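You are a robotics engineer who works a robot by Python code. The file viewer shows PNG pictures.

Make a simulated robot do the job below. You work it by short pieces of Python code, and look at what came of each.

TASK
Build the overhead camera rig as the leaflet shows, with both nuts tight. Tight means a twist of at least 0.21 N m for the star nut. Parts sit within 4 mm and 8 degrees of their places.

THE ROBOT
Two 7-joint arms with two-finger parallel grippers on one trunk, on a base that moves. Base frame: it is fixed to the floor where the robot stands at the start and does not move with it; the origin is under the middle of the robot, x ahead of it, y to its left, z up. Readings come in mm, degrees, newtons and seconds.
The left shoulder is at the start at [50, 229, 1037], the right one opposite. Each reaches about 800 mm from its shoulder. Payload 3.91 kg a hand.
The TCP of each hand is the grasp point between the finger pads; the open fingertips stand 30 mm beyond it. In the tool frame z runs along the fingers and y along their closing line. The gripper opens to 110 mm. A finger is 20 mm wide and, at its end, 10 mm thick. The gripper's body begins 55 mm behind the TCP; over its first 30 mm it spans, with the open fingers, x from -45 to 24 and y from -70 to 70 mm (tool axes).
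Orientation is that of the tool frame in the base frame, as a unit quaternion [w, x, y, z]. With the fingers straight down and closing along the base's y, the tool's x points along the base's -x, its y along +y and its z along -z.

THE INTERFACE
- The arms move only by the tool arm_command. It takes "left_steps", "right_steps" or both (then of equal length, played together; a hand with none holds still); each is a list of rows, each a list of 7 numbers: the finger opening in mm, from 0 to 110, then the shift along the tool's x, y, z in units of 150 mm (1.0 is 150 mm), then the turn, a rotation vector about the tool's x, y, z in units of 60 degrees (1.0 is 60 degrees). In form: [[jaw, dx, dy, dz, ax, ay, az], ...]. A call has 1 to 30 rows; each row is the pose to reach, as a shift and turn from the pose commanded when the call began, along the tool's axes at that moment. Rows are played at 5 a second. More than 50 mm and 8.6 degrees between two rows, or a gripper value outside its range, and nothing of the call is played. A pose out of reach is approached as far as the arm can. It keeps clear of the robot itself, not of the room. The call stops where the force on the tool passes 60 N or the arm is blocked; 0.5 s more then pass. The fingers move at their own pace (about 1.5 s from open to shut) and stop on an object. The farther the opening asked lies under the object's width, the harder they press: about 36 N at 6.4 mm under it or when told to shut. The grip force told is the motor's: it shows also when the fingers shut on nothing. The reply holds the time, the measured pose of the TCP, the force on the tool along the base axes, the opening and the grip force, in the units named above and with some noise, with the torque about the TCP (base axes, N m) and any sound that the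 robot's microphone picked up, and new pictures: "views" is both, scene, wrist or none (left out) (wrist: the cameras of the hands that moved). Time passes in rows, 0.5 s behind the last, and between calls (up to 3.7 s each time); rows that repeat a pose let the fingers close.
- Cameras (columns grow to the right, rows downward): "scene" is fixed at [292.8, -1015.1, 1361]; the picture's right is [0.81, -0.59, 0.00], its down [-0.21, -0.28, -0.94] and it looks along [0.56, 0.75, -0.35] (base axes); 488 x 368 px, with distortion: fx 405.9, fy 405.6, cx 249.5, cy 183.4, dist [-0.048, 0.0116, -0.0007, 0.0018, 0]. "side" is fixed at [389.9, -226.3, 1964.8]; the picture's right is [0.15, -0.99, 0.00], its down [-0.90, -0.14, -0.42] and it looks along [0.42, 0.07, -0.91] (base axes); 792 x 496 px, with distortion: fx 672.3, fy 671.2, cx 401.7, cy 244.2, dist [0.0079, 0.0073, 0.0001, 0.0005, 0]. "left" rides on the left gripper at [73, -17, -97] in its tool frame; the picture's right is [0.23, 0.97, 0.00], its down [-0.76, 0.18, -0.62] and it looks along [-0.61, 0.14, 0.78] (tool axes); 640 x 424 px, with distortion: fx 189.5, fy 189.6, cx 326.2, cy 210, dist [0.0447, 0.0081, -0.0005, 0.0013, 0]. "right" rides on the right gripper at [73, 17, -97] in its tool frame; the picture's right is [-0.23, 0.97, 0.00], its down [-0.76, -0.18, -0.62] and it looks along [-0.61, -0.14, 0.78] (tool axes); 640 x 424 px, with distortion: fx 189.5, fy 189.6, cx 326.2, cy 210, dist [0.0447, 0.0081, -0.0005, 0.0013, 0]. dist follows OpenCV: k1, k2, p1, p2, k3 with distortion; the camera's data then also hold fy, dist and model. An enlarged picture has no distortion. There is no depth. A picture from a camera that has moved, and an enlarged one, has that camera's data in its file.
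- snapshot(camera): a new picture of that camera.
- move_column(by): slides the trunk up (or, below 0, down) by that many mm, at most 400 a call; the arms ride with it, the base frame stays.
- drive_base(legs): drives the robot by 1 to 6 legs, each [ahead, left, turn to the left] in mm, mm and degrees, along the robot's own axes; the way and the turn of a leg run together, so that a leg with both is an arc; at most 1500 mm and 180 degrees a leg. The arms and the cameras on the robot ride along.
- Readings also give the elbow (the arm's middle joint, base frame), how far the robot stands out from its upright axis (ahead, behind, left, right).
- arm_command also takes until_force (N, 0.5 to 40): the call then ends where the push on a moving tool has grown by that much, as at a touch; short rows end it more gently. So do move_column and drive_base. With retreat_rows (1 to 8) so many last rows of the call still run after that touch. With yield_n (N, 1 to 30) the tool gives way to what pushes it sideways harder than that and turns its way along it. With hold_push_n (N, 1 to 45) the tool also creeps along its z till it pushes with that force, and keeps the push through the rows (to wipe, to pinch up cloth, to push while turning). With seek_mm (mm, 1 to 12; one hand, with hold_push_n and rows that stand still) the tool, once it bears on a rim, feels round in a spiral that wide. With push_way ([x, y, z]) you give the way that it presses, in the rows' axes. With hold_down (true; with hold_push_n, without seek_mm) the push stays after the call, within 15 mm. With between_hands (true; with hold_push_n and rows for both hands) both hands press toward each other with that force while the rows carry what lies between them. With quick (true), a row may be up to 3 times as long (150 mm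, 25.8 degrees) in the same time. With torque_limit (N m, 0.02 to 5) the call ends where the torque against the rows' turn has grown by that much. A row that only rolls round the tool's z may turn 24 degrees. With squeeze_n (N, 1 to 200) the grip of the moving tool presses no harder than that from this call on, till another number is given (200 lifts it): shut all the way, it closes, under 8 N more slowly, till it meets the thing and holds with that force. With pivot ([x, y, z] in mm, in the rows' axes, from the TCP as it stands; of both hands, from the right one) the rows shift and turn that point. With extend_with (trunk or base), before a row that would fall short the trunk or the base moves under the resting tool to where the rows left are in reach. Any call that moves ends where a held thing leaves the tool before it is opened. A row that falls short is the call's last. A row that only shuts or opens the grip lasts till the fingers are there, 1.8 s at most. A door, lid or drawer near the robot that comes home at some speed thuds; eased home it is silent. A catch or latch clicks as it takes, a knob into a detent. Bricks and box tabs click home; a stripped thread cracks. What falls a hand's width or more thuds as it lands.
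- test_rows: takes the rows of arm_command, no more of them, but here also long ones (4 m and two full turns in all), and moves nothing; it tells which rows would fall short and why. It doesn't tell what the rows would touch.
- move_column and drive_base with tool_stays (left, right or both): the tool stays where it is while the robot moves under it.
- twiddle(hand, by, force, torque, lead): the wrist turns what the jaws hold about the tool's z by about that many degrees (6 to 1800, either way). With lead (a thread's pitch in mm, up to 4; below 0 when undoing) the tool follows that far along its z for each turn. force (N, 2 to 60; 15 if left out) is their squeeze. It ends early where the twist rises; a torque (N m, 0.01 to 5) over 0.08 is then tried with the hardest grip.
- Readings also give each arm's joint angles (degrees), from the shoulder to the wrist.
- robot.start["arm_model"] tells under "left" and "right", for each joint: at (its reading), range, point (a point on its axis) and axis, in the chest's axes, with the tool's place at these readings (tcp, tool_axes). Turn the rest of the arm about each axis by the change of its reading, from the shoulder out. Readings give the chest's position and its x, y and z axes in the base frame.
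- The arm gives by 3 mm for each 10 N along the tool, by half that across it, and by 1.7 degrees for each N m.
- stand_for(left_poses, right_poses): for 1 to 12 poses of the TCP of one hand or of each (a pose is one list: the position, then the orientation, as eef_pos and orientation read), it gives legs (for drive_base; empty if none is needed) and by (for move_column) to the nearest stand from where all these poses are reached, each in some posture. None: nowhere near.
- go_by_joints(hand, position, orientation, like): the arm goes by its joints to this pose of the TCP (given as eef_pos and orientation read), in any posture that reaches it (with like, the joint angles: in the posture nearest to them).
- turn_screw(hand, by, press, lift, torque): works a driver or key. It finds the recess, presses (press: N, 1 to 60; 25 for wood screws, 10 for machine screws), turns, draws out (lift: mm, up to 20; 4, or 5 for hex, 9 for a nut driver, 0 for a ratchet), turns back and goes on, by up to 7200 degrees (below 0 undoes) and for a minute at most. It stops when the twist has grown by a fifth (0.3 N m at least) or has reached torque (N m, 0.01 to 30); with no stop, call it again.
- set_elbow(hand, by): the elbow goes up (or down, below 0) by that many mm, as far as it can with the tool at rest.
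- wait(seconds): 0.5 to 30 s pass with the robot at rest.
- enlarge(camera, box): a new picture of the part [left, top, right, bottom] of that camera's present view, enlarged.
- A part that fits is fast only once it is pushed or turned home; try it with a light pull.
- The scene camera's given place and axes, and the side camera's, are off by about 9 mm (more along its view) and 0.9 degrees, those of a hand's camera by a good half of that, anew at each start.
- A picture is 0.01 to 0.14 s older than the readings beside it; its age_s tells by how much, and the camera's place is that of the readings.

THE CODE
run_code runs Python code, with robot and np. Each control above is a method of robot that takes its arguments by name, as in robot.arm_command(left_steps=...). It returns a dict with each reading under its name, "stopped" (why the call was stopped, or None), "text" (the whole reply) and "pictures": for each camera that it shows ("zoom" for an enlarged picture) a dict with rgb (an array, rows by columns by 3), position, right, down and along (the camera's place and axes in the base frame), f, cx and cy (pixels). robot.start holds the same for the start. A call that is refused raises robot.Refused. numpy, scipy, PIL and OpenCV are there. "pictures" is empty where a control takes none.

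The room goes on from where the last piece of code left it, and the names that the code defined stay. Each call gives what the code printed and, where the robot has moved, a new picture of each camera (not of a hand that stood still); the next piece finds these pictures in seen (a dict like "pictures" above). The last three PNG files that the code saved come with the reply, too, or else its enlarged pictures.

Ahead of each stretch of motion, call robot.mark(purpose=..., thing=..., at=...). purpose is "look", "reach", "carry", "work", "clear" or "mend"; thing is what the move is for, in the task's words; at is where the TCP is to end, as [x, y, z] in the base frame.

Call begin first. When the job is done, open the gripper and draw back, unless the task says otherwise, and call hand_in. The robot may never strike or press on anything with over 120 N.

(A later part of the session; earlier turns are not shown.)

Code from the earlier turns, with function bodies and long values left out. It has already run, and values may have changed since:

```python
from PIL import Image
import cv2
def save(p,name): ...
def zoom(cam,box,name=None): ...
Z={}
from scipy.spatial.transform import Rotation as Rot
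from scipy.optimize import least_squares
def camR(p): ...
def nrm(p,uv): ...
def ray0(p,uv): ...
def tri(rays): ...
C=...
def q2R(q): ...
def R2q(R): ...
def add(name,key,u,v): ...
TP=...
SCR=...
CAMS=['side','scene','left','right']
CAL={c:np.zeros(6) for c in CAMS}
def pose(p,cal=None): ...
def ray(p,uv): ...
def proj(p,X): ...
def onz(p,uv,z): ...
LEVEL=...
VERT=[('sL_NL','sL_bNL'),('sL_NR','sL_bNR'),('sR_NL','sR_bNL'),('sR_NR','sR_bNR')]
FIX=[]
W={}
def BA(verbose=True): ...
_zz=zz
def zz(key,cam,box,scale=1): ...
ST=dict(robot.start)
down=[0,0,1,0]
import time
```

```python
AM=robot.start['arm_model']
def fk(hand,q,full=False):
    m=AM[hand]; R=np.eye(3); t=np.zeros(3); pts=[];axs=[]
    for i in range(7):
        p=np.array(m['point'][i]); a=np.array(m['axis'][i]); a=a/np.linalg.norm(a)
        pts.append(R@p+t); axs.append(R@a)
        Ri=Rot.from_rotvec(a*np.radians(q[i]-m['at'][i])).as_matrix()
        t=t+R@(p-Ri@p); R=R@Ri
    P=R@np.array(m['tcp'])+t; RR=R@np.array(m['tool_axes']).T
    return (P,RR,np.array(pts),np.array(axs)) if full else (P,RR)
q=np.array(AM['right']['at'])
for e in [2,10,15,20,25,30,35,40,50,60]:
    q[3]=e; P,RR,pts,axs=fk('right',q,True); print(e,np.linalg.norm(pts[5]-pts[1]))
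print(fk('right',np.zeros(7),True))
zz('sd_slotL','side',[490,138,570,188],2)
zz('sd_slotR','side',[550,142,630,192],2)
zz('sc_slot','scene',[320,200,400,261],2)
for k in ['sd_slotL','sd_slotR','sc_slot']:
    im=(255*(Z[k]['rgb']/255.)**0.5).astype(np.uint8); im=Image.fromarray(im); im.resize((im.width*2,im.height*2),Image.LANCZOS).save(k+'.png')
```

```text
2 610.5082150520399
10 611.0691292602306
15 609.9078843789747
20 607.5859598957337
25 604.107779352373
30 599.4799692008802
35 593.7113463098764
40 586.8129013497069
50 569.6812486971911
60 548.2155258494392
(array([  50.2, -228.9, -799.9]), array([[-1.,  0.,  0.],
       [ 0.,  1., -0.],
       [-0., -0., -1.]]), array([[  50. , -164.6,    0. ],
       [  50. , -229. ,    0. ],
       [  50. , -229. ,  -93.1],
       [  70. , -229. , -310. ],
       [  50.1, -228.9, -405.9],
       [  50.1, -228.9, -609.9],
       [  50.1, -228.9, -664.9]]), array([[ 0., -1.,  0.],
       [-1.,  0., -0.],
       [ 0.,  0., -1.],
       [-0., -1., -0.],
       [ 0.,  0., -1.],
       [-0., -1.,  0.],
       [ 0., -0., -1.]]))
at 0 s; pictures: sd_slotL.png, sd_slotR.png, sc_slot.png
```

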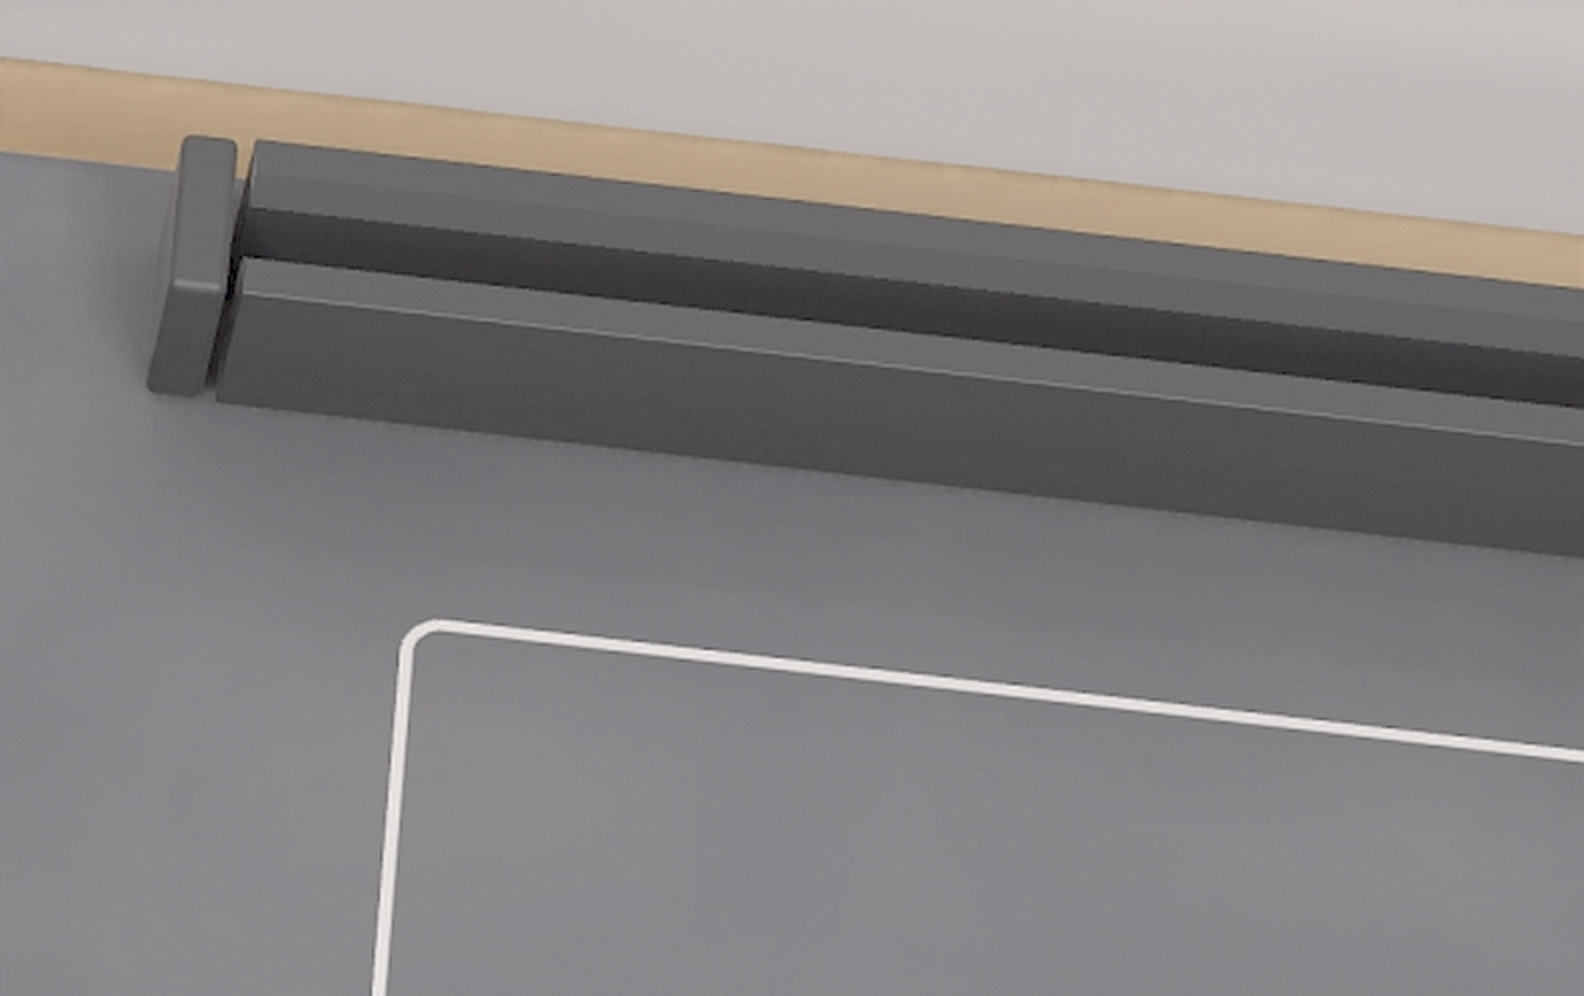

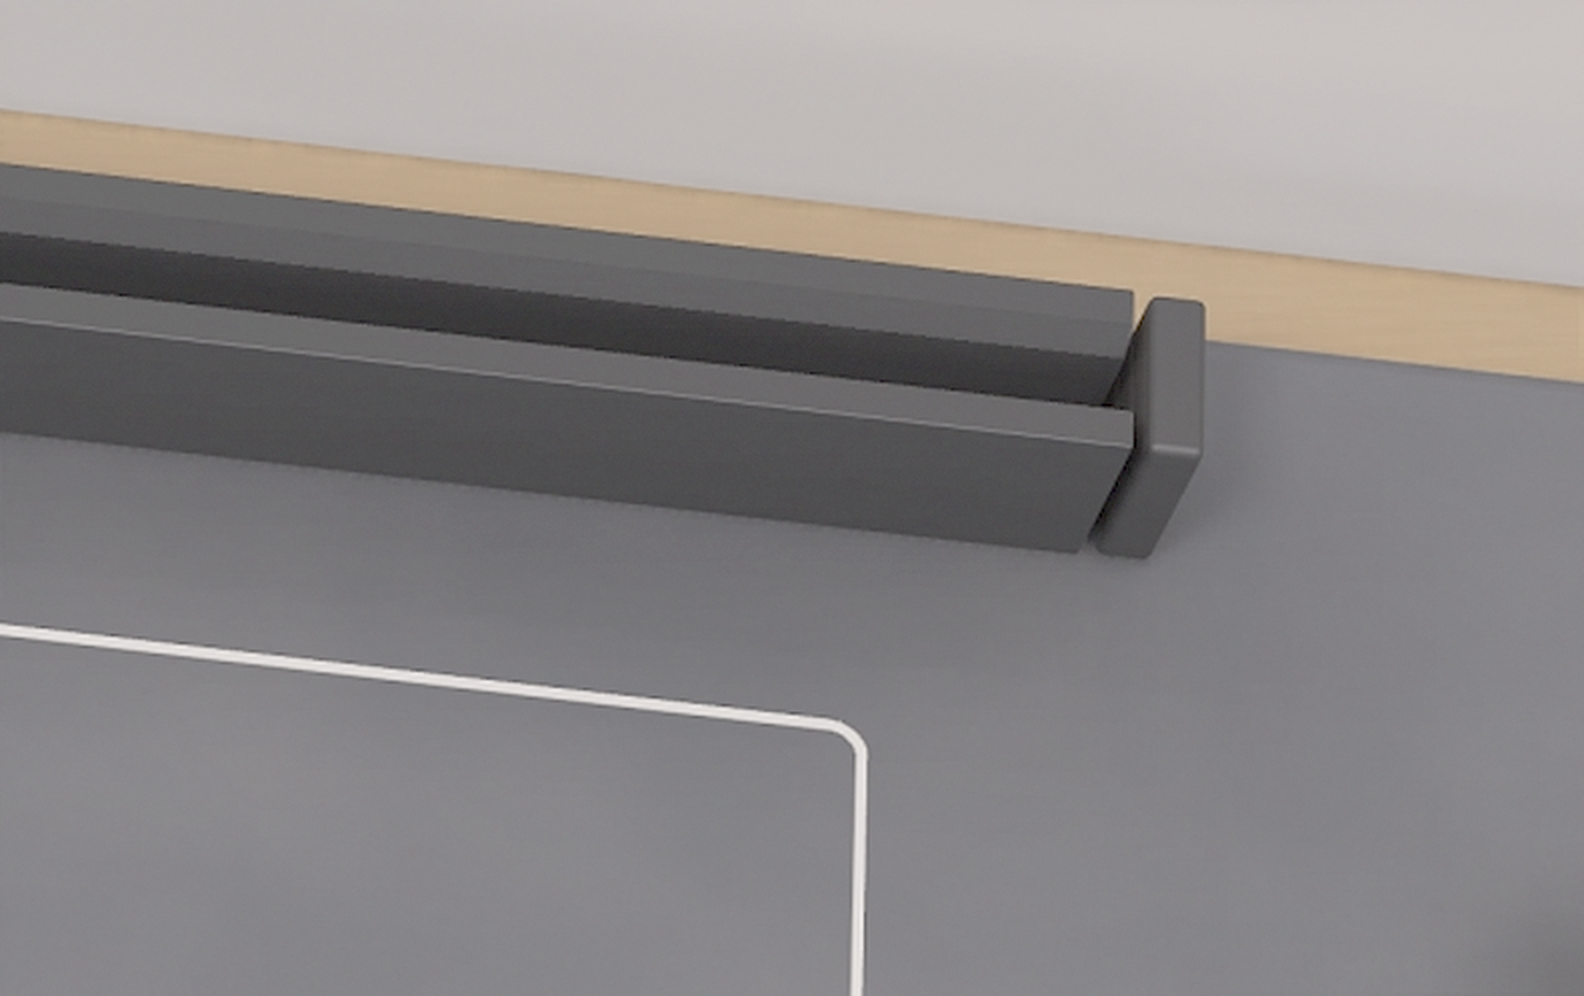

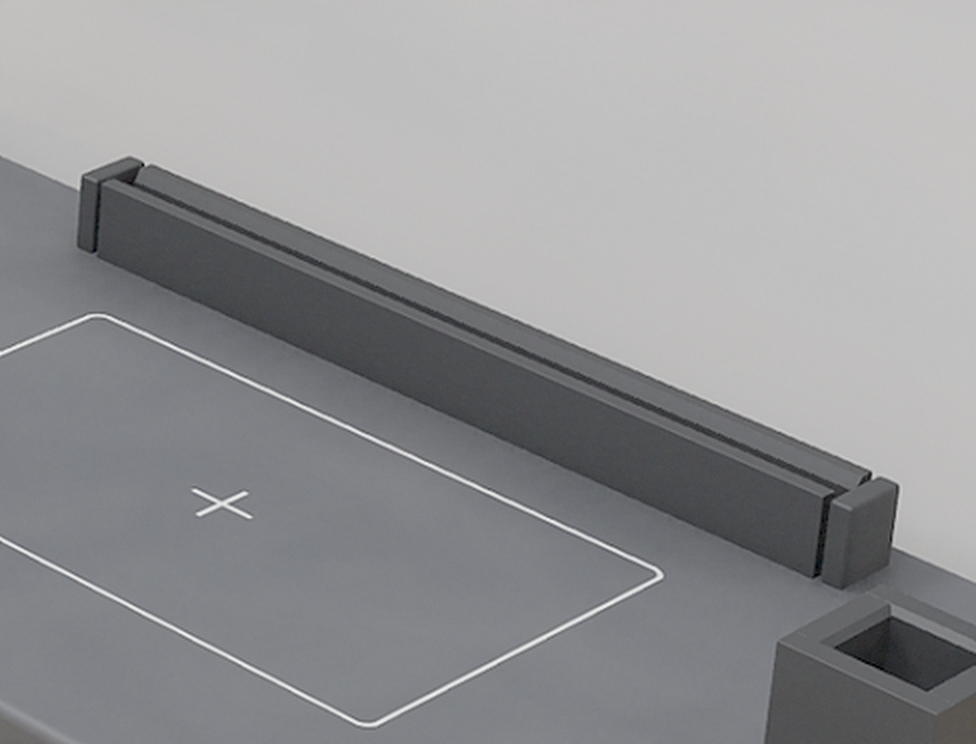

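```python
C['pN_NR']=[o for o in C['pN_NR'] if o[0]!='r_beam']
C['sR_FL']=[C['sR_FL'][0],('sc_slot',873,590)]; C['sR_NR']=[C['sR_NR'][0],('sc_slot',935,712)]
add('sR_NL','sc_slot',777,643); add('cross','sc_slot',222,503)
for n,a,b in [('wFL',('sd_slotL',256,140),(148,164)),('wNL',('sd_slotL',239,292),(102,183)),('wbNL',('sd_slotL',216,402),(98,258)),
              ('wFR',('sd_slotR',1133,291),(872,472)),('wNR',('sd_slotR',1131,447),(824,497)),('wbNR',('sd_slotR',1078,553),(815,577))]:
    C[n]=[a,('sc_slot',)+b]
LEVEL[0]+=['wbNL','wbNR']; LEVEL.append(['wFL','wNL','wFR','wNR'])
BA()
for k in ['cross','wFL','wNL','wbNL','wFR','wNR','wbNR']: print(k,W[k])
zt=W['wFL'][2]
print([onz('sd_slotL',uv,zt) for uv in [(253,173),(243,258),(230,215)]],onz('sd_slotL',(248,207),zt-3),onz('sd_slotR',(1151,375),zt))
print('panel',[onz('sd_tl',uv,W['panF'][2]) for uv in [(341,41),(359,45),(73,817),(94,821)]])

def Rd(yaw):  # fingers down, tool x pointing to this world heading
    c,s=np.cos(np.radians(yaw)),np.sin(np.radians(yaw)); x=np.array([c,s,0]); z=np.array([0,0,-1.]); return np.c_[x,np.cross(z,x),z]
def rot(ax,deg):
    ax=np.array(ax,float); return Rot.from_rotvec(ax/np.linalg.norm(ax)*np.radians(deg)).as_matrix()
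def cur(h='right'): return np.array(ST[h+'_eef_pos'],float),q2R(ST[h+'_orientation'])
JAW={'left':110,'right':110}
def upd(r,show=True,h='right'):
    for k,v in r.items():
        if k!='pictures': ST[k]=v
    if show:
        skip=('left_' if h=='right' else 'right_','chest axes')
        print(' | '.join(l for l in r['text'].split('\n') if not l.startswith(skip)))
        if r['stopped']: print('STOPPED:',r['stopped'])
    return r
from scipy.ndimage import gaussian_filter1d
def plan(wps,h='right',v=42,w=7.6,start=None,sm=0.8,ease=2.0):
    """wps: (pos,R,jaw[,v]) ; returns list of (pos,R,jaw) rows, corners rounded, eased ends"""
    P0,R0=start or cur(h); j0=JAW[h]; T=[0];Ps=[P0];Rs=[R0];Js=[j0]
    for wp in wps:
        p=np.array(wp[0],float); R=wp[1] if len(wp)>1 and wp[1] is not None else Rs[-1]; j=wp[2] if len(wp)>2 and wp[2] is not None else Js[-1]
        vv=wp[3] if len(wp)>3 else v
        a=np.degrees(Rot.from_matrix(Rs[-1].T@R).magnitude())
        T.append(T[-1]+max(np.linalg.norm(p-Ps[-1])/vv,a/w,0.05));Ps.append(p);Rs.append(R);Js.append(j)
    from scipy.spatial.transform import Slerp
    n=max(int(T[-1]*20),20); t=np.linspace(0,T[-1],n+1); Ps=np.array(Ps)
    Q=Slerp(T,Rot.from_matrix(Rs))(t).as_quat()
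    for i in range(1,len(Q)):
        if Q[i]@Q[i-1]<0: Q[i]*=-1
    D=np.c_[[np.interp(t,T,Ps[:,i]) for i in range(3)]].T; D=np.c_[D,Q]
    s=min(sm*n/T[-1],n/5); m=min(int(4*s)+1,n)
    E=np.r_[2*D[0]-D[m:0:-1],D,2*D[-1]-D[-2:-m-2:-1]]; D=gaussian_filter1d(E,s,axis=0)[m:m+n+1]
    e=min(ease,max(T[-1],1)); N=int(np.ceil(T[-1]+e))
    u=np.linspace(0,N,N*20+1); sp=np.clip(np.minimum(u,N-u)/e,0,1); c=np.r_[0,np.cumsum((sp[1:]+sp[:-1])/2)]; tt=c[20::20]/c[-1]*T[-1]
    out=[]
    for x in tt:
        d=np.array([np.interp(x,t,D[:,i]) for i in range(7)]); out.append((d[:3],Rot.from_quat(d[3:]).as_matrix(),float(np.interp(x,T,Js))))
    out[-1]=(Ps[-1],Rs[-1],Js[-1])
    return out
def rows(pl,h='right',start=None):
    P0,R0=start or cur(h)
    return [[float(j)]+(R0.T@(p-P0)/150).tolist()+(np.degrees(Rot.from_matrix(R0.T@R).as_rotvec())/60).tolist() for p,R,j in pl]
def test(pl,h='right'):
    if len(pl)>30: pl=[pl[int(round(i))] for i in np.linspace(0,len(pl)-1,30)]
    t=robot.test_rows(**{h+'_steps':rows(pl,h)})['text']; print(len(pl),'rows:',t); return t
def run(pl,h='right',start=None,**kw):
    st=start or cur(h)
    while pl:
        part,pl=pl[:30],pl[30:]
        r=upd(robot.arm_command(**{h+'_steps':rows(part,h,st)},**kw),show=not pl,h=h); JAW[h]=part[-1][2]; st=part[-1][:2]
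        if r['stopped']:
            if pl: print('STOPPED',r['text'])
            break
    return r
pl=plan([([520,-230,1100],Rd(120),45)])
test(pl)
```

```text
side [-2.36, 6.68, 6.18, 0.14, -0.17, -0.01]
scene [0.27, 1.78, -8.82, -0.16, 0.47, 0.55]
left [-4.24, 2.27, 0.49, 0.25, -0.25, -0.03]
right [-6.98, -5.76, 4.48, -0.08, -0.11, -0.04]
screws [ 23.8  24.6  44.8 -63.6] cost 42.54602439748831 331 sd cross [2.7 2.  1.8]
res sR_FL sd_base [-0.3  1.2]
res sR_FL sc_slot [ 0.4 -0.8]
cross [1044.5 -403.9  836.9]
wFL [1132.1 -302.   856.2]
wNL [1114.6 -302.1  856.2]
wbNL [1114.3 -302.5  836.8]
wFR [1136.5 -501.8  856.2]
wNR [1118.8 -502.2  856.2]
wbNR [1118.8 -502.3  836.9]
[array([1128.4, -302.1,  856.2]), array([1118.4, -302.1,  856.2]), array([1123.2, -300.4,  856.2])] [1126.4 -302.2  853.2] [1127.2 -503.8  856.2]
panel [array([834.2, 157.6, 951.7]), array([833.8, 153. , 951.7]), array([635. , 164.7, 951.7]), array([634.9, 159.7, 951.7])]
10 rows: every row is in reach
at 0 s; pictures: scene, side
```

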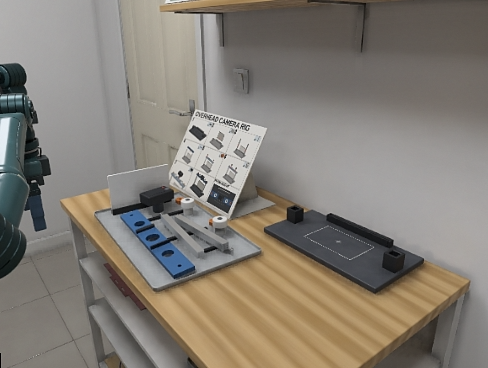

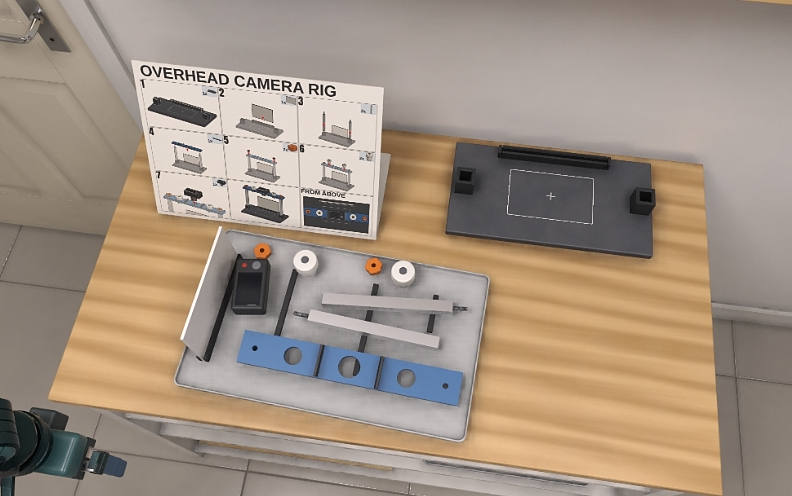

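```python
robot.mark(purpose='reach',thing='backdrop panel',at=[734,159,945])
pl=plan([([500,-185,1090],Rd(117),45)])
r=run(pl)
zz('r_1','right',[0,0,640,424],2)
p=Z['r_1']; t,R=cur(); print(R.T@(p['position']-t))
```

```text
time_s: 2.9 | right_eef_pos: [500.6, -185.6, 1090.3] | right_orientation: [-0.003, 0.521, 0.854, 0.003] | right_ft_force: [0.3, 0.2, -0.6] | right_wrist_torque: [0.0, -0.01, 0.0] | right_finger_gap: 44.3 | right_finger_force: 0.0 | right_joint angles: [123.1, 30.9, -98.1, 73.2, -64.8, 106.5, -73.2] | right_elbow: [283.1, -370.4, 1185.0] | right joints allow a turn about the tool's z of: [260.0, -100.0] | trunk travel left (down, up): [-257.0, 246.0] | robot x, y, heading: [-0.8, -2.2, -0.0] | stands out: [561.0, 295.0, 495.0, 438.0] | chest position: [-1.4, -1.1, 1036.3]
[ 73.   17.2 -98.1]
at 3 s; pictures: scene, right, side, r_1.png
```

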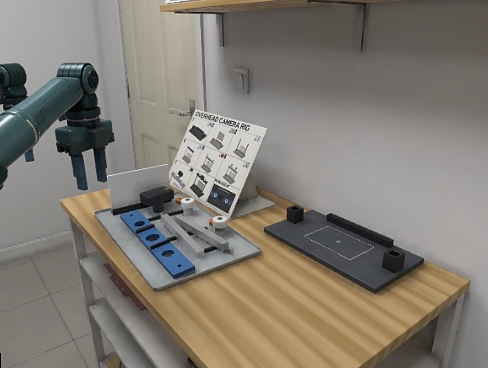

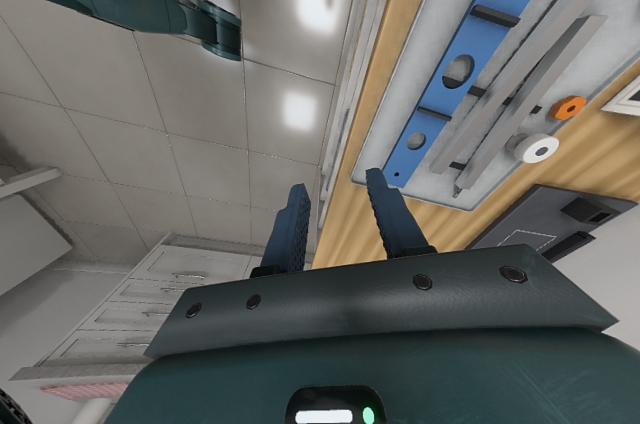

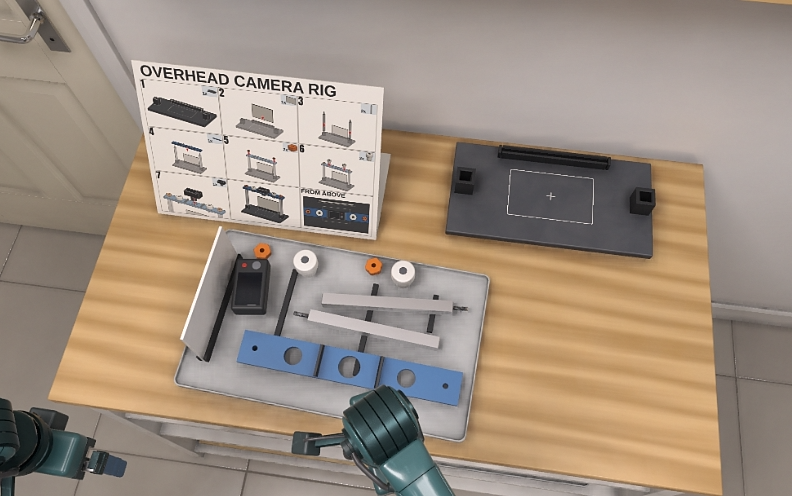

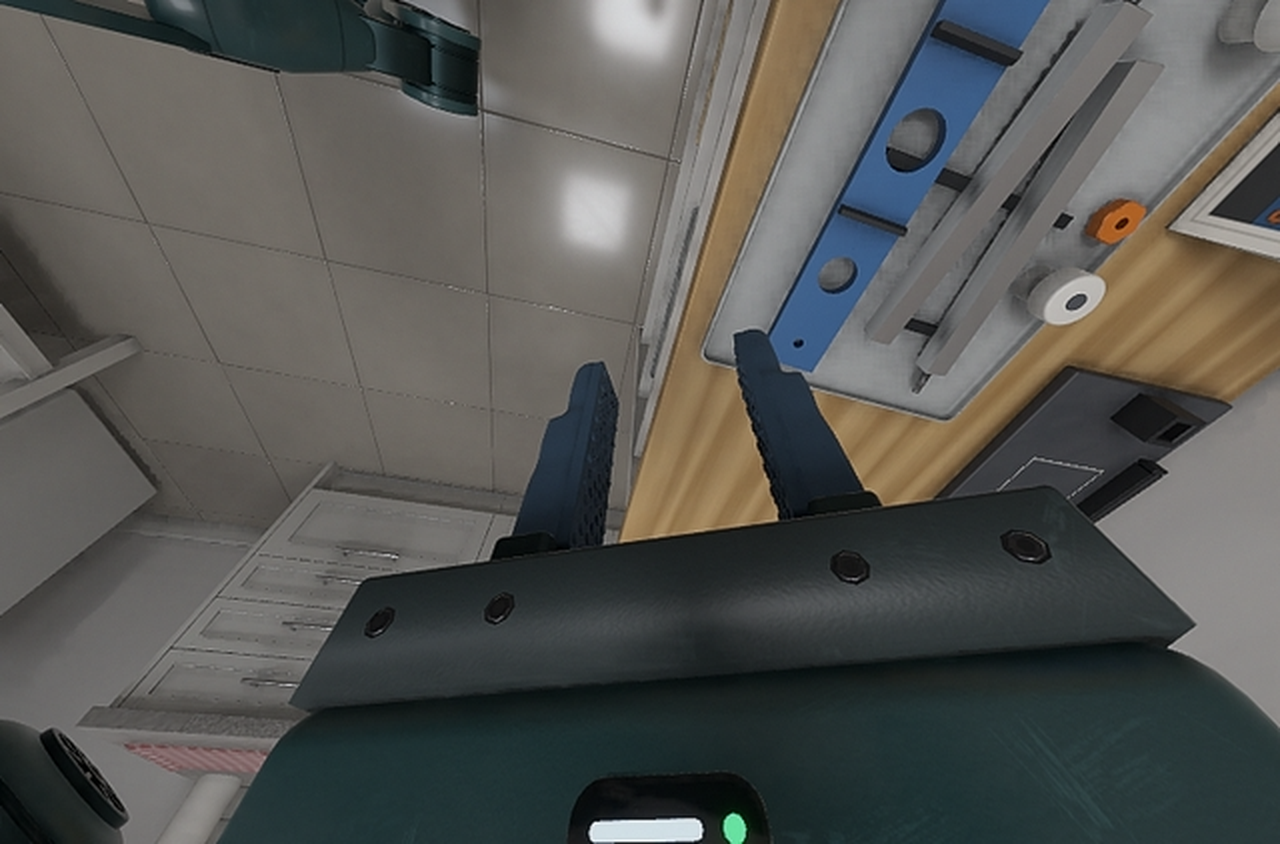

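```python
def gam(k,g=0.55,sc=None):
    z=Z[k]; s=z['scale']
    im=Image.fromarray((255*(z['rgb']/255.)**g).astype(np.uint8)); im.resize((im.width*s,im.height*s),Image.LANCZOS).save(k+'.png')
zz('r_1b','right',[0,0,270,178],2); gam('r_1b')
zz('r_1t','right',[340,0,640,270],2)
zz('sc_g1','scene',[50,115,150,195],2); gam('sc_g1',.7)
```

```text
at 3 s; pictures: r_1b.png, r_1t.png, sc_g1.png
```

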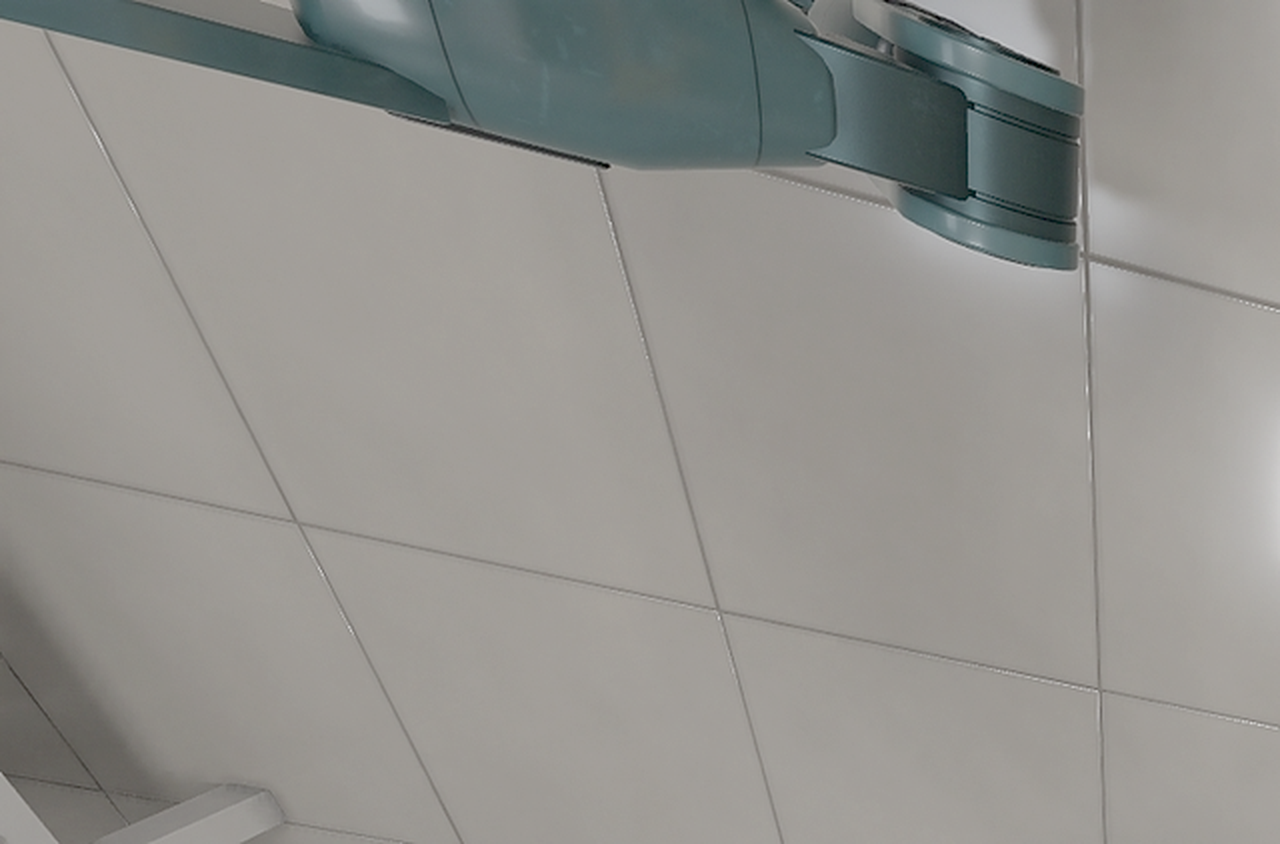

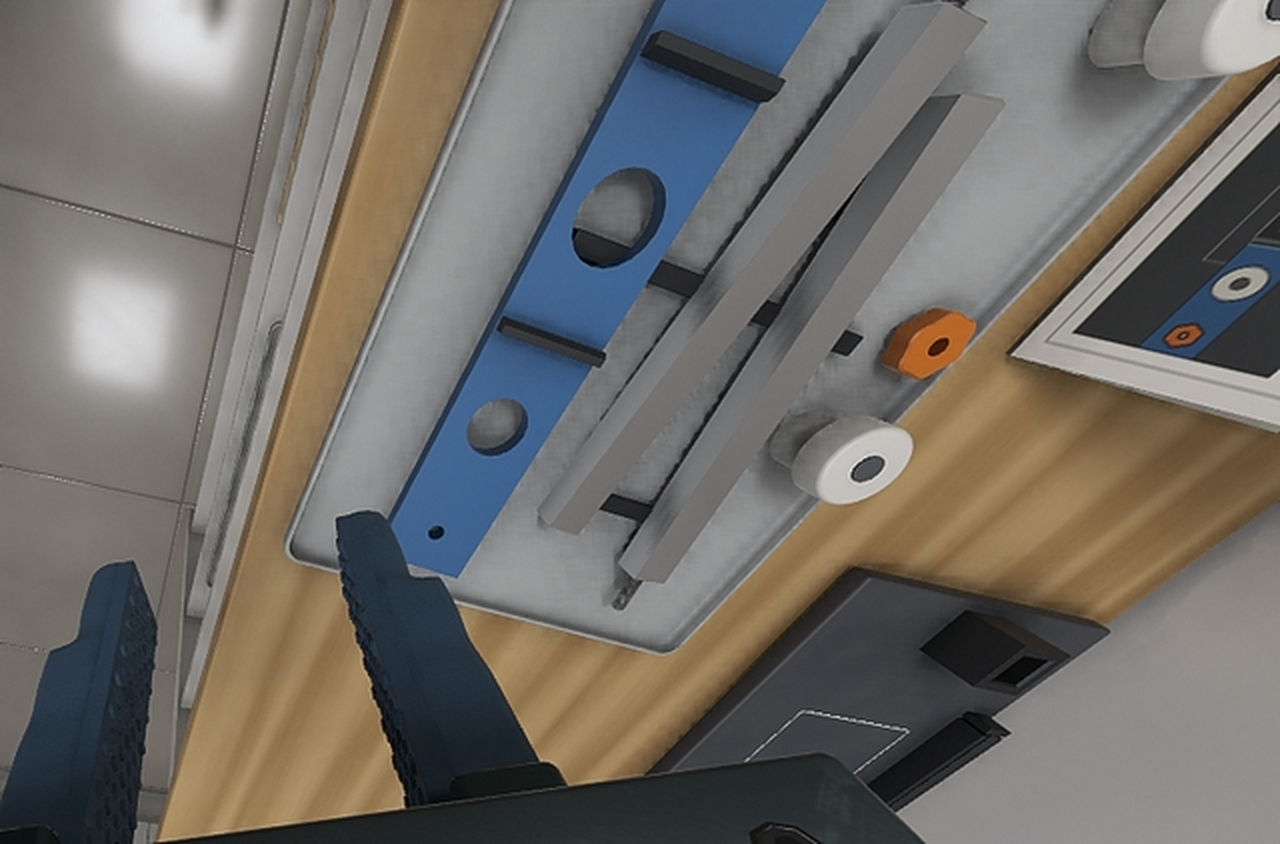

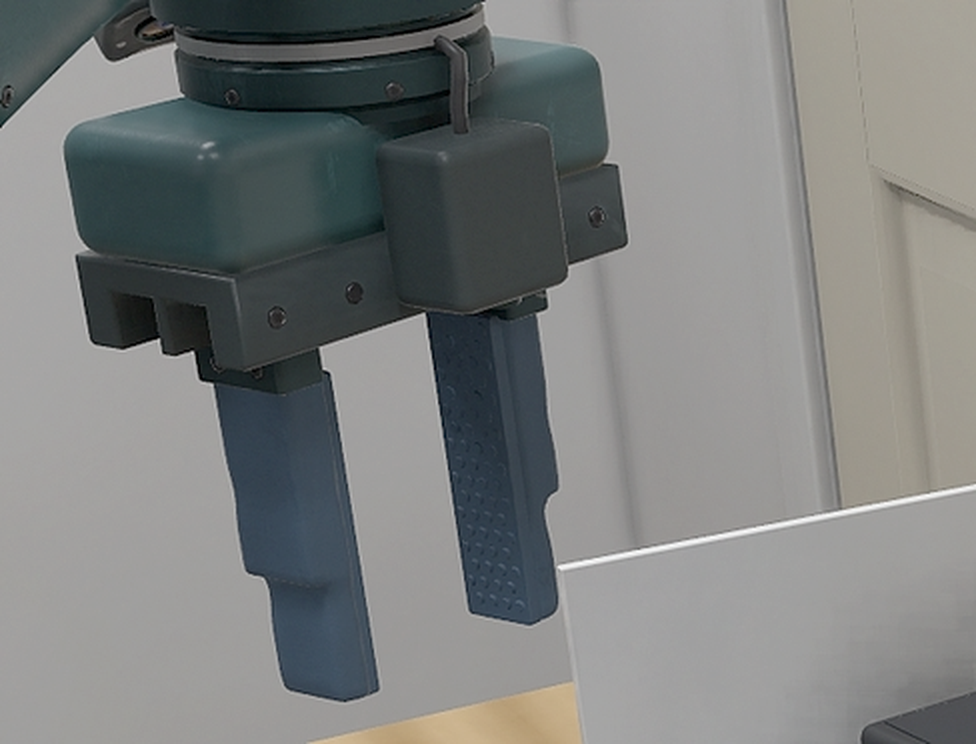

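```python
print('knee',tri([ray('r_top',(545,76)),ray('r_1b',(1076,268))]),tri([ray('r_top',(752,32)),ray('r_1b',(1083,88))]))
for uv in [(0,18),(390,113),(610,168),(760,166),(900,215),(1000,255)]:
    print(uv,[onz('r_1b',uv,z) for z in (0,300,450,600,750,900)])
for n,u,v in [('bhR',436,532),('bFR',457,577),('lampR',867,468),('rNL',803,710),('rFL',909,730),('sL_NL',1023,649),('sL_NR',981,689),('sL_FL',1067,658),('sL_FR',1019,695),('sL_bNL',964,609),('sL_bNR',920,650),
   ('pF_FL',1005,101),('pF_NL',962,94),('pF_FR',665,583),('pF_NR',635,578),('pN_FL',988,22),('pN_FR',579,534),('pN_NR',550,528)]: add(n,'r_1t',u,v)
C['nutR']=[('sd_tr',722,94),('r_1t',938,346)]
g=22.3
TP+=[('sc_g1','right',[10,g,30],470,614,.7),('sc_g1','right',[-10,g,30],529,627,.7),('sc_g1','right',[-10,-g,30],380,694,.7),
     ('r_1t','right',[9.5,-g,29.5],134,562,.7),('r_1t','right',[9.5,g,29.5],335,517,.7)]
BA()
for k in ['cross','panF','panN','nutR','nutL','lampR','bhR']: print(k,W[k])
```

```text
knee (array([ 211.7, -193.5,  387. ]), [np.float64(1.1025112103555081), np.float64(1.1025112103554835)]) (array([ 220.6, -101.4,  396.6]), [np.float64(1.3085434978306096), np.float64(1.3085434978306272)])
(0, 18) [array([-834.4, -280.9,    0. ]), array([-501.9, -238.4,  300. ]), array([-335.6, -217.2,  450. ]), array([-169.4, -196. ,  600. ]), array([  -3.2, -174.7,  750. ]), array([ 163.1, -153.5,  900. ])]
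(390, 113) [array([-528.5, -268.6,    0. ]), array([-273.6, -229.3,  300. ]), array([-146.2, -209.6,  450. ]), array([ -18.8, -189.9,  600. ]), array([ 108.6, -170.2,  750. ]), array([ 236. , -150.6,  900. ])]
(610, 168) [array([-343.5, -262.3,    0. ]), array([-135.6, -224.6,  300. ]), array([ -31.7, -205.7,  450. ]), array([  72.3, -186.8,  600. ]), array([ 176.2, -167.9,  750. ]), array([ 280.2, -149.1,  900. ])]
(760, 166) [array([-205.2, -226.5,    0. ]), array([ -32.4, -197.8,  300. ]), array([  54. , -183.5,  450. ]), array([ 140.4, -169.2,  600. ]), array([ 226.8, -154.8,  750. ]), array([ 313.2, -140.5,  900. ])]
(900, 215) [array([ -81.2, -232.8,    0. ]), array([  60.1, -202.5,  300. ]), array([ 130.8, -187.4,  450. ]), array([ 201.4, -172.3,  600. ]), array([ 272.1, -157.1,  750. ]), array([ 342.7, -142. ,  900. ])]
(1000, 255) [array([  10.9, -241.6,    0. ]), array([ 128.8, -209.1,  300. ]), array([ 187.8, -192.8,  450. ]), array([ 246.8, -176.6,  600. ]), array([ 305.7, -160.3,  750. ]), array([ 364.7, -144.1,  900. ])]
side [-2.31, 6.36, 3.47, 0.16, -0.13, -0.06]
scene [1.83, 0.39, -11.98, -0.2, 0.45, 0.52]
left [-4.12, 2.55, 0.01, 0.28, -0.31, -0.08]
right [-6.69, -5.31, 4.12, -0.07, -0.29, -0.04]
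screws [ 23.9  24.5  44.7 -64.2] cost 65.036135305972 381 sd cross [1.6 1.5 1.2]
res sL_FR r_1t [-2.2  0.6]
res sL_NL r_1t [ 1.7 -1.3]
res sL_NR r_1t [-5. -1.]
res sR_FL sd_base [-0.2  1.2]
res sR_FL sc_slot [ 0.4 -0.8]
cross [1045.7 -405.2  837.6]
panF [834.3 155.  952.4]
panN [635.  161.7 952.4]
nutR [851.1 -97.4 839.8]
nutL [849.1 109.8 839.7]
lampR [ 835.9 -153.8  871.4]
bhR [ 653.8 -254.3  838.5]
at 3 s; pictures: none, as the robot has not moved
```

```python
C['sL_NR']=[o for o in C['sL_NR'] if o[0]!='r_1t']
robot.mark(purpose='reach',thing='backdrop panel',at=[734,159,945])
r=upd(robot.move_column(by=125,tool_stays='right'))
zz('r_2b','right',[0,0,270,178],2); gam('r_2b')
zz('r_2t','right',[340,0,640,270],2)
p=Z['r_2b']; t,R=cur(); print(R.T@(p['position']-t))
```

```text
time_s: 5.2 | right_eef_pos: [500.0, -185.0, 1088.6] | right_orientation: [-0.003, 0.521, 0.854, 0.003] | right_ft_force: [0.2, -0.1, 0.4] | right_wrist_torque: [-0.03, -0.04, 0.02] | right_finger_gap: 44.3 | right_finger_force: 0.0 | right_joint angles: [113.9, 36.9, -103.5, 87.7, -70.9, 91.8, -68.4] | right_elbow: [290.7, -397.7, 1260.6] | trunk travel left (down, up): [-382.0, 121.0] | robot x, y, heading: [-0.8, -2.2, -0.0] | stands out: [561.0, 295.0, 495.0, 469.0] | chest position: [0.7, 0.2, 1160.0]
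[ 72.4  17.3 -98.1]
at 5 s; pictures: scene, left, side, r_2b.png, r_2t.png
```

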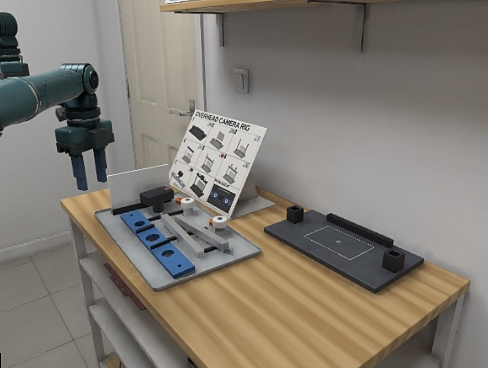

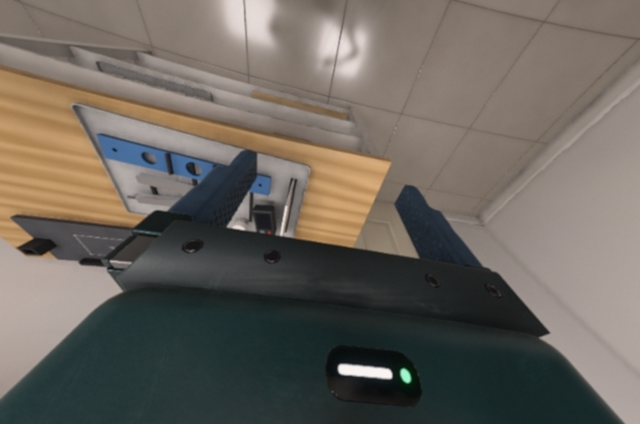

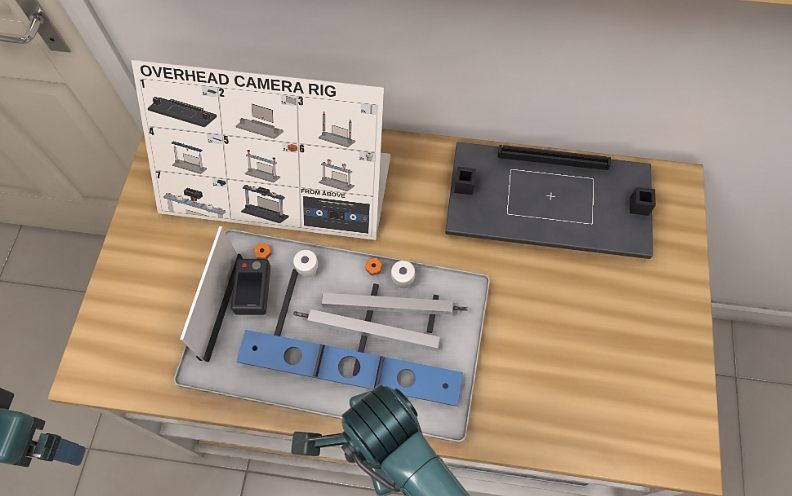

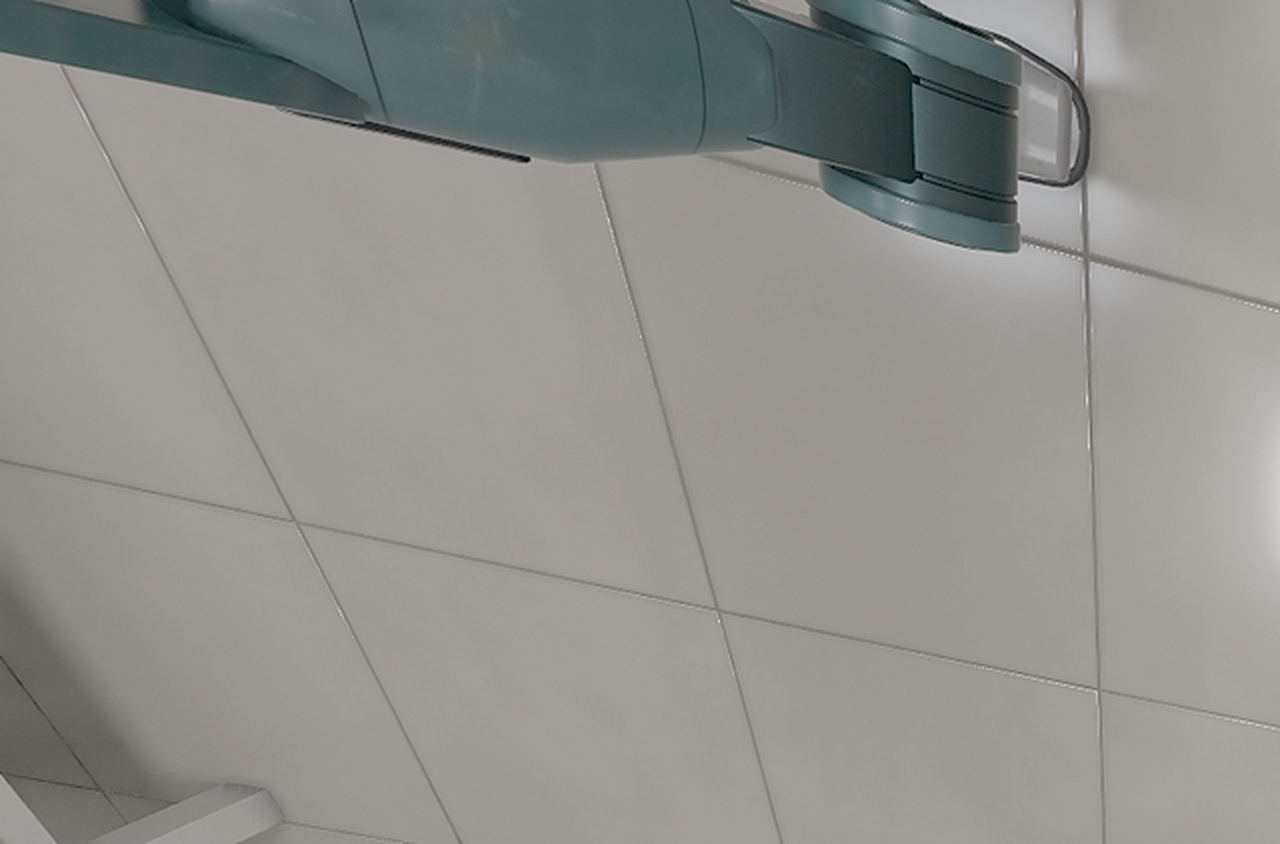

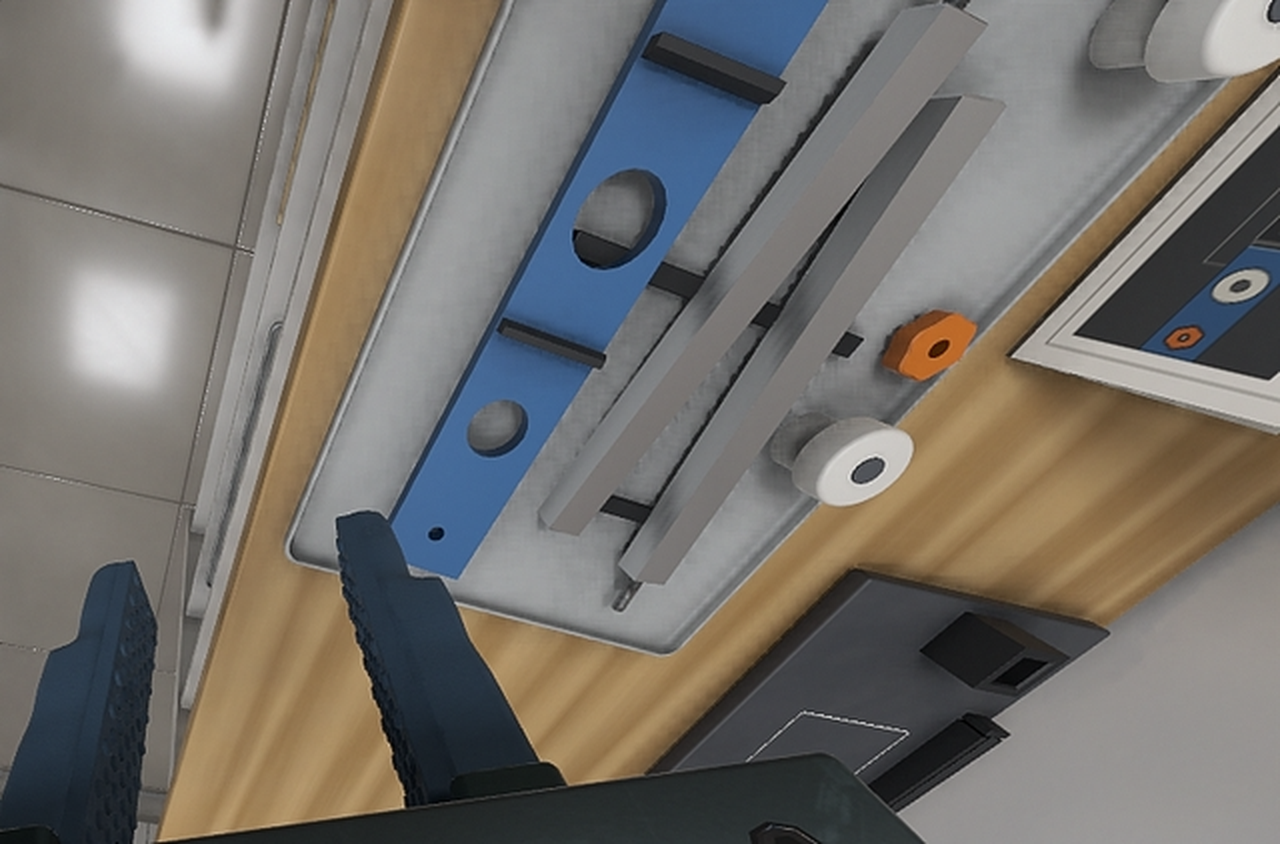

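```python
def ony(p,uv,y):
    o,d=ray(p,uv); return o+d*(y-o[1])/d[1]
print('toe',onz('r_2b',(1070,186),10),onz('r_2b',(1088,150),10),onz('r_2b',(1020,182),10))
print('knee',ony('r_2b',(1018,251),-194))
for uv in [(0,55),(280,108),(530,160),(575,162)]:
    print(uv,[onz('r_2b',uv,z) for z in (450,550,650,750,850)])
# shelf front edges: lines along the table; intersect planes from two cameras
def line2(a,b,y):
    ns=[];ds=[]
    for k,p,q in (a,b):
        o,d1=ray(k,p);_,d2=ray(k,q); n=np.cross(d1,d2); ns.append(n); ds.append(n@o)
    return np.linalg.solve(np.array(ns+[[0,1,0]]),np.array(ds+[y]))
print('low shelf',[onz('r_2t',(250,250),z) for z in (0,100,200)],'top',onz('r_2t',(290,400),800),onz('r_2t',(300,400),817))
print('shelf1',line2(('l_top',(0,222),(738,397)),('r_2t',(290,0),(193,530)),-200))
print('shelf3',line2(('l_top',(0,361),(803,533)),('r_2t',(370,0),(183,700)),-200))
def to_now(stand,P,R):
    x,y,th,dz=stand; Rz=rot([0,0,1],-th); x0,y0,t0=ST['robot x, y, heading']; R0=rot([0,0,1],t0)
    return R0@Rz@(np.array(P,float)-[x,y,dz])+[x0,y0,0],R0@Rz@R
def simtest(stand,wps):
    return test(plan([to_now(stand,p,R) for p,R in wps]))
for stand in [(295,-385,78,0),(290,-400,75,0),(280,-400,75,0)]:
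    print(stand,'shoulder',np.array(stand[:2])+(rot([0,0,1],stand[2])@[50,-229,0])[:2])
    simtest(stand,[([734,158,1020],Rd(178)),([734,158,950],Rd(178)),([734,158,1060],Rd(178)),([850,-300,1060],Rd(110)),([1126,-403,1000],Rd(91)),([1126,-403,965],Rd(91))])
```

```text
toe [  78.7 -170.9   10. ] [  95.6 -140.3   10. ] [  32.8 -179.4   10. ]
knee [ 176.1 -194.   397.3]
(0, 55) [array([-350.3, -235.8,  450. ]), array([-237.3, -219.1,  550. ]), array([-124.3, -202.4,  650. ]), array([ -11.3, -185.6,  750. ]), array([ 101.7, -168.9,  850. ])]
(280, 108) [array([-209.8, -223.3,  450. ]), array([-116. , -208.3,  550. ]), array([ -22.2, -193.2,  650. ]), array([  71.5, -178.2,  750. ]), array([ 165.3, -163.2,  850. ])]
(530, 160) [array([ -79.1, -213.8,  450. ]), array([  -3.2, -200.1,  550. ]), array([  72.7, -186.4,  650. ]), array([ 148.6, -172.7,  750. ]), array([ 224.5, -158.9,  850. ])]
(575, 162) [array([ -53.7, -208.4,  450. ]), array([  18.7, -195.4,  550. ]), array([  91.1, -182.5,  650. ]), array([ 163.5, -169.5,  750. ]), array([ 236. , -156.5,  850. ])]
low shelf [array([ 564.2, -208.1,    0. ]), array([ 556.7, -200.1,  100. ]), array([ 549.2, -192.1,  200. ])] top [ 548.3 -210.4  800. ] [ 550.5 -204.7  817. ]
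shelf1 [ 540.8 -200.   221.3]
shelf3 [ 562.9 -200.   588.3]
(295, -385, 78, 0) shoulder [ 529.4 -383.7]
30 rows: every row is in reach
(290, -400, 75, 0) shoulder [ 524.1 -411. ]
30 rows: every row is in reach
(280, -400, 75, 0) shoulder [ 514.1 -411. ]
30 rows: every row is in reach
at 5 s; pictures: scene, side
```

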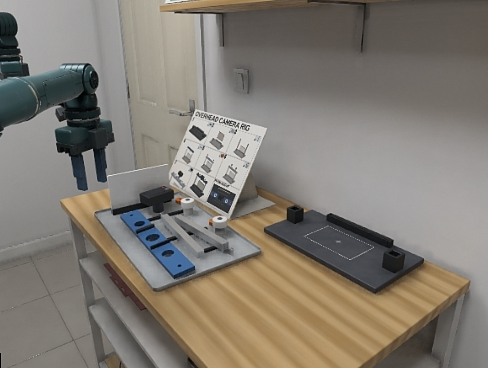

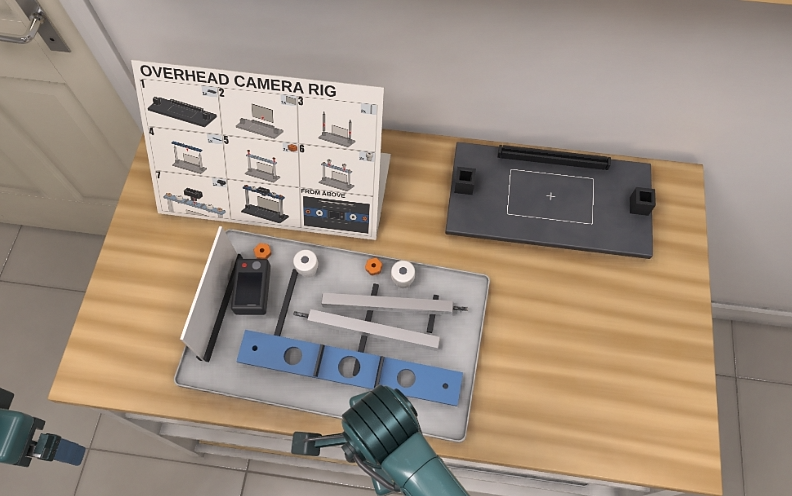

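```python
def leg_to(x,y,th):
    x0,y0,t0=ST['robot x, y, heading']; dt=th-t0; h=np.radians(dt/2)
    u=rot([0,0,1],-t0-dt/2)@np.array([x-x0,y-y0,0])/(np.sinc(h/np.pi))
    return [float(u[0]),float(u[1]),float(dt)]
print('furniture',onz('r_1',(135,345),0),onz('r_1',(335,465),0),onz('r_1',(520,495),0))
L=leg_to(240,-345,80); print(L)
robot.mark(purpose='reach',thing='backdrop panel',at=[734,159,945])
r=upd(robot.drive_base(legs=[L]))
print(ST['left_eef_pos'],ST['chest axes'])
```

```text
furniture [-1029.8 -1129.3     0. ] [ -519.3 -1573.1     0. ] [  234.2 -1577.2     0. ]
[-38.97371525633408, -453.32004350724185, 80.0]
time_s: 10.0 | right_eef_pos: [513.2, 111.8, 1089.4] | right_orientation: [-0.003, -0.146, 0.989, 0.001] | right_ft_force: [0.9, 0.1, 0.7] | right_wrist_torque: [0.01, 0.05, -0.02] | right_finger_gap: 44.3 | right_finger_force: 0.0 | right_joint angles: [114.0, 36.9, -103.5, 87.6, -70.8, 91.9, -68.4] | right_elbow: [683.5, -134.6, 1264.0] | trunk travel left (down, up): [-381.0, 122.0] | robot x, y, heading: [239.8, -343.2, 79.4] | stands out: [561.0, 295.0, 494.0, 469.0] | chest position: [240.6, -345.8, 1160.8] | cut short: leg 1
[111.6, 118.3, 1198.4] [[0.1816, 0.9834, 0.0001], [-0.9834, 0.1816, 0.0002], [0.0002, -0.0002, 1.0]]
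at 10 s; pictures: scene, right, left, side
```

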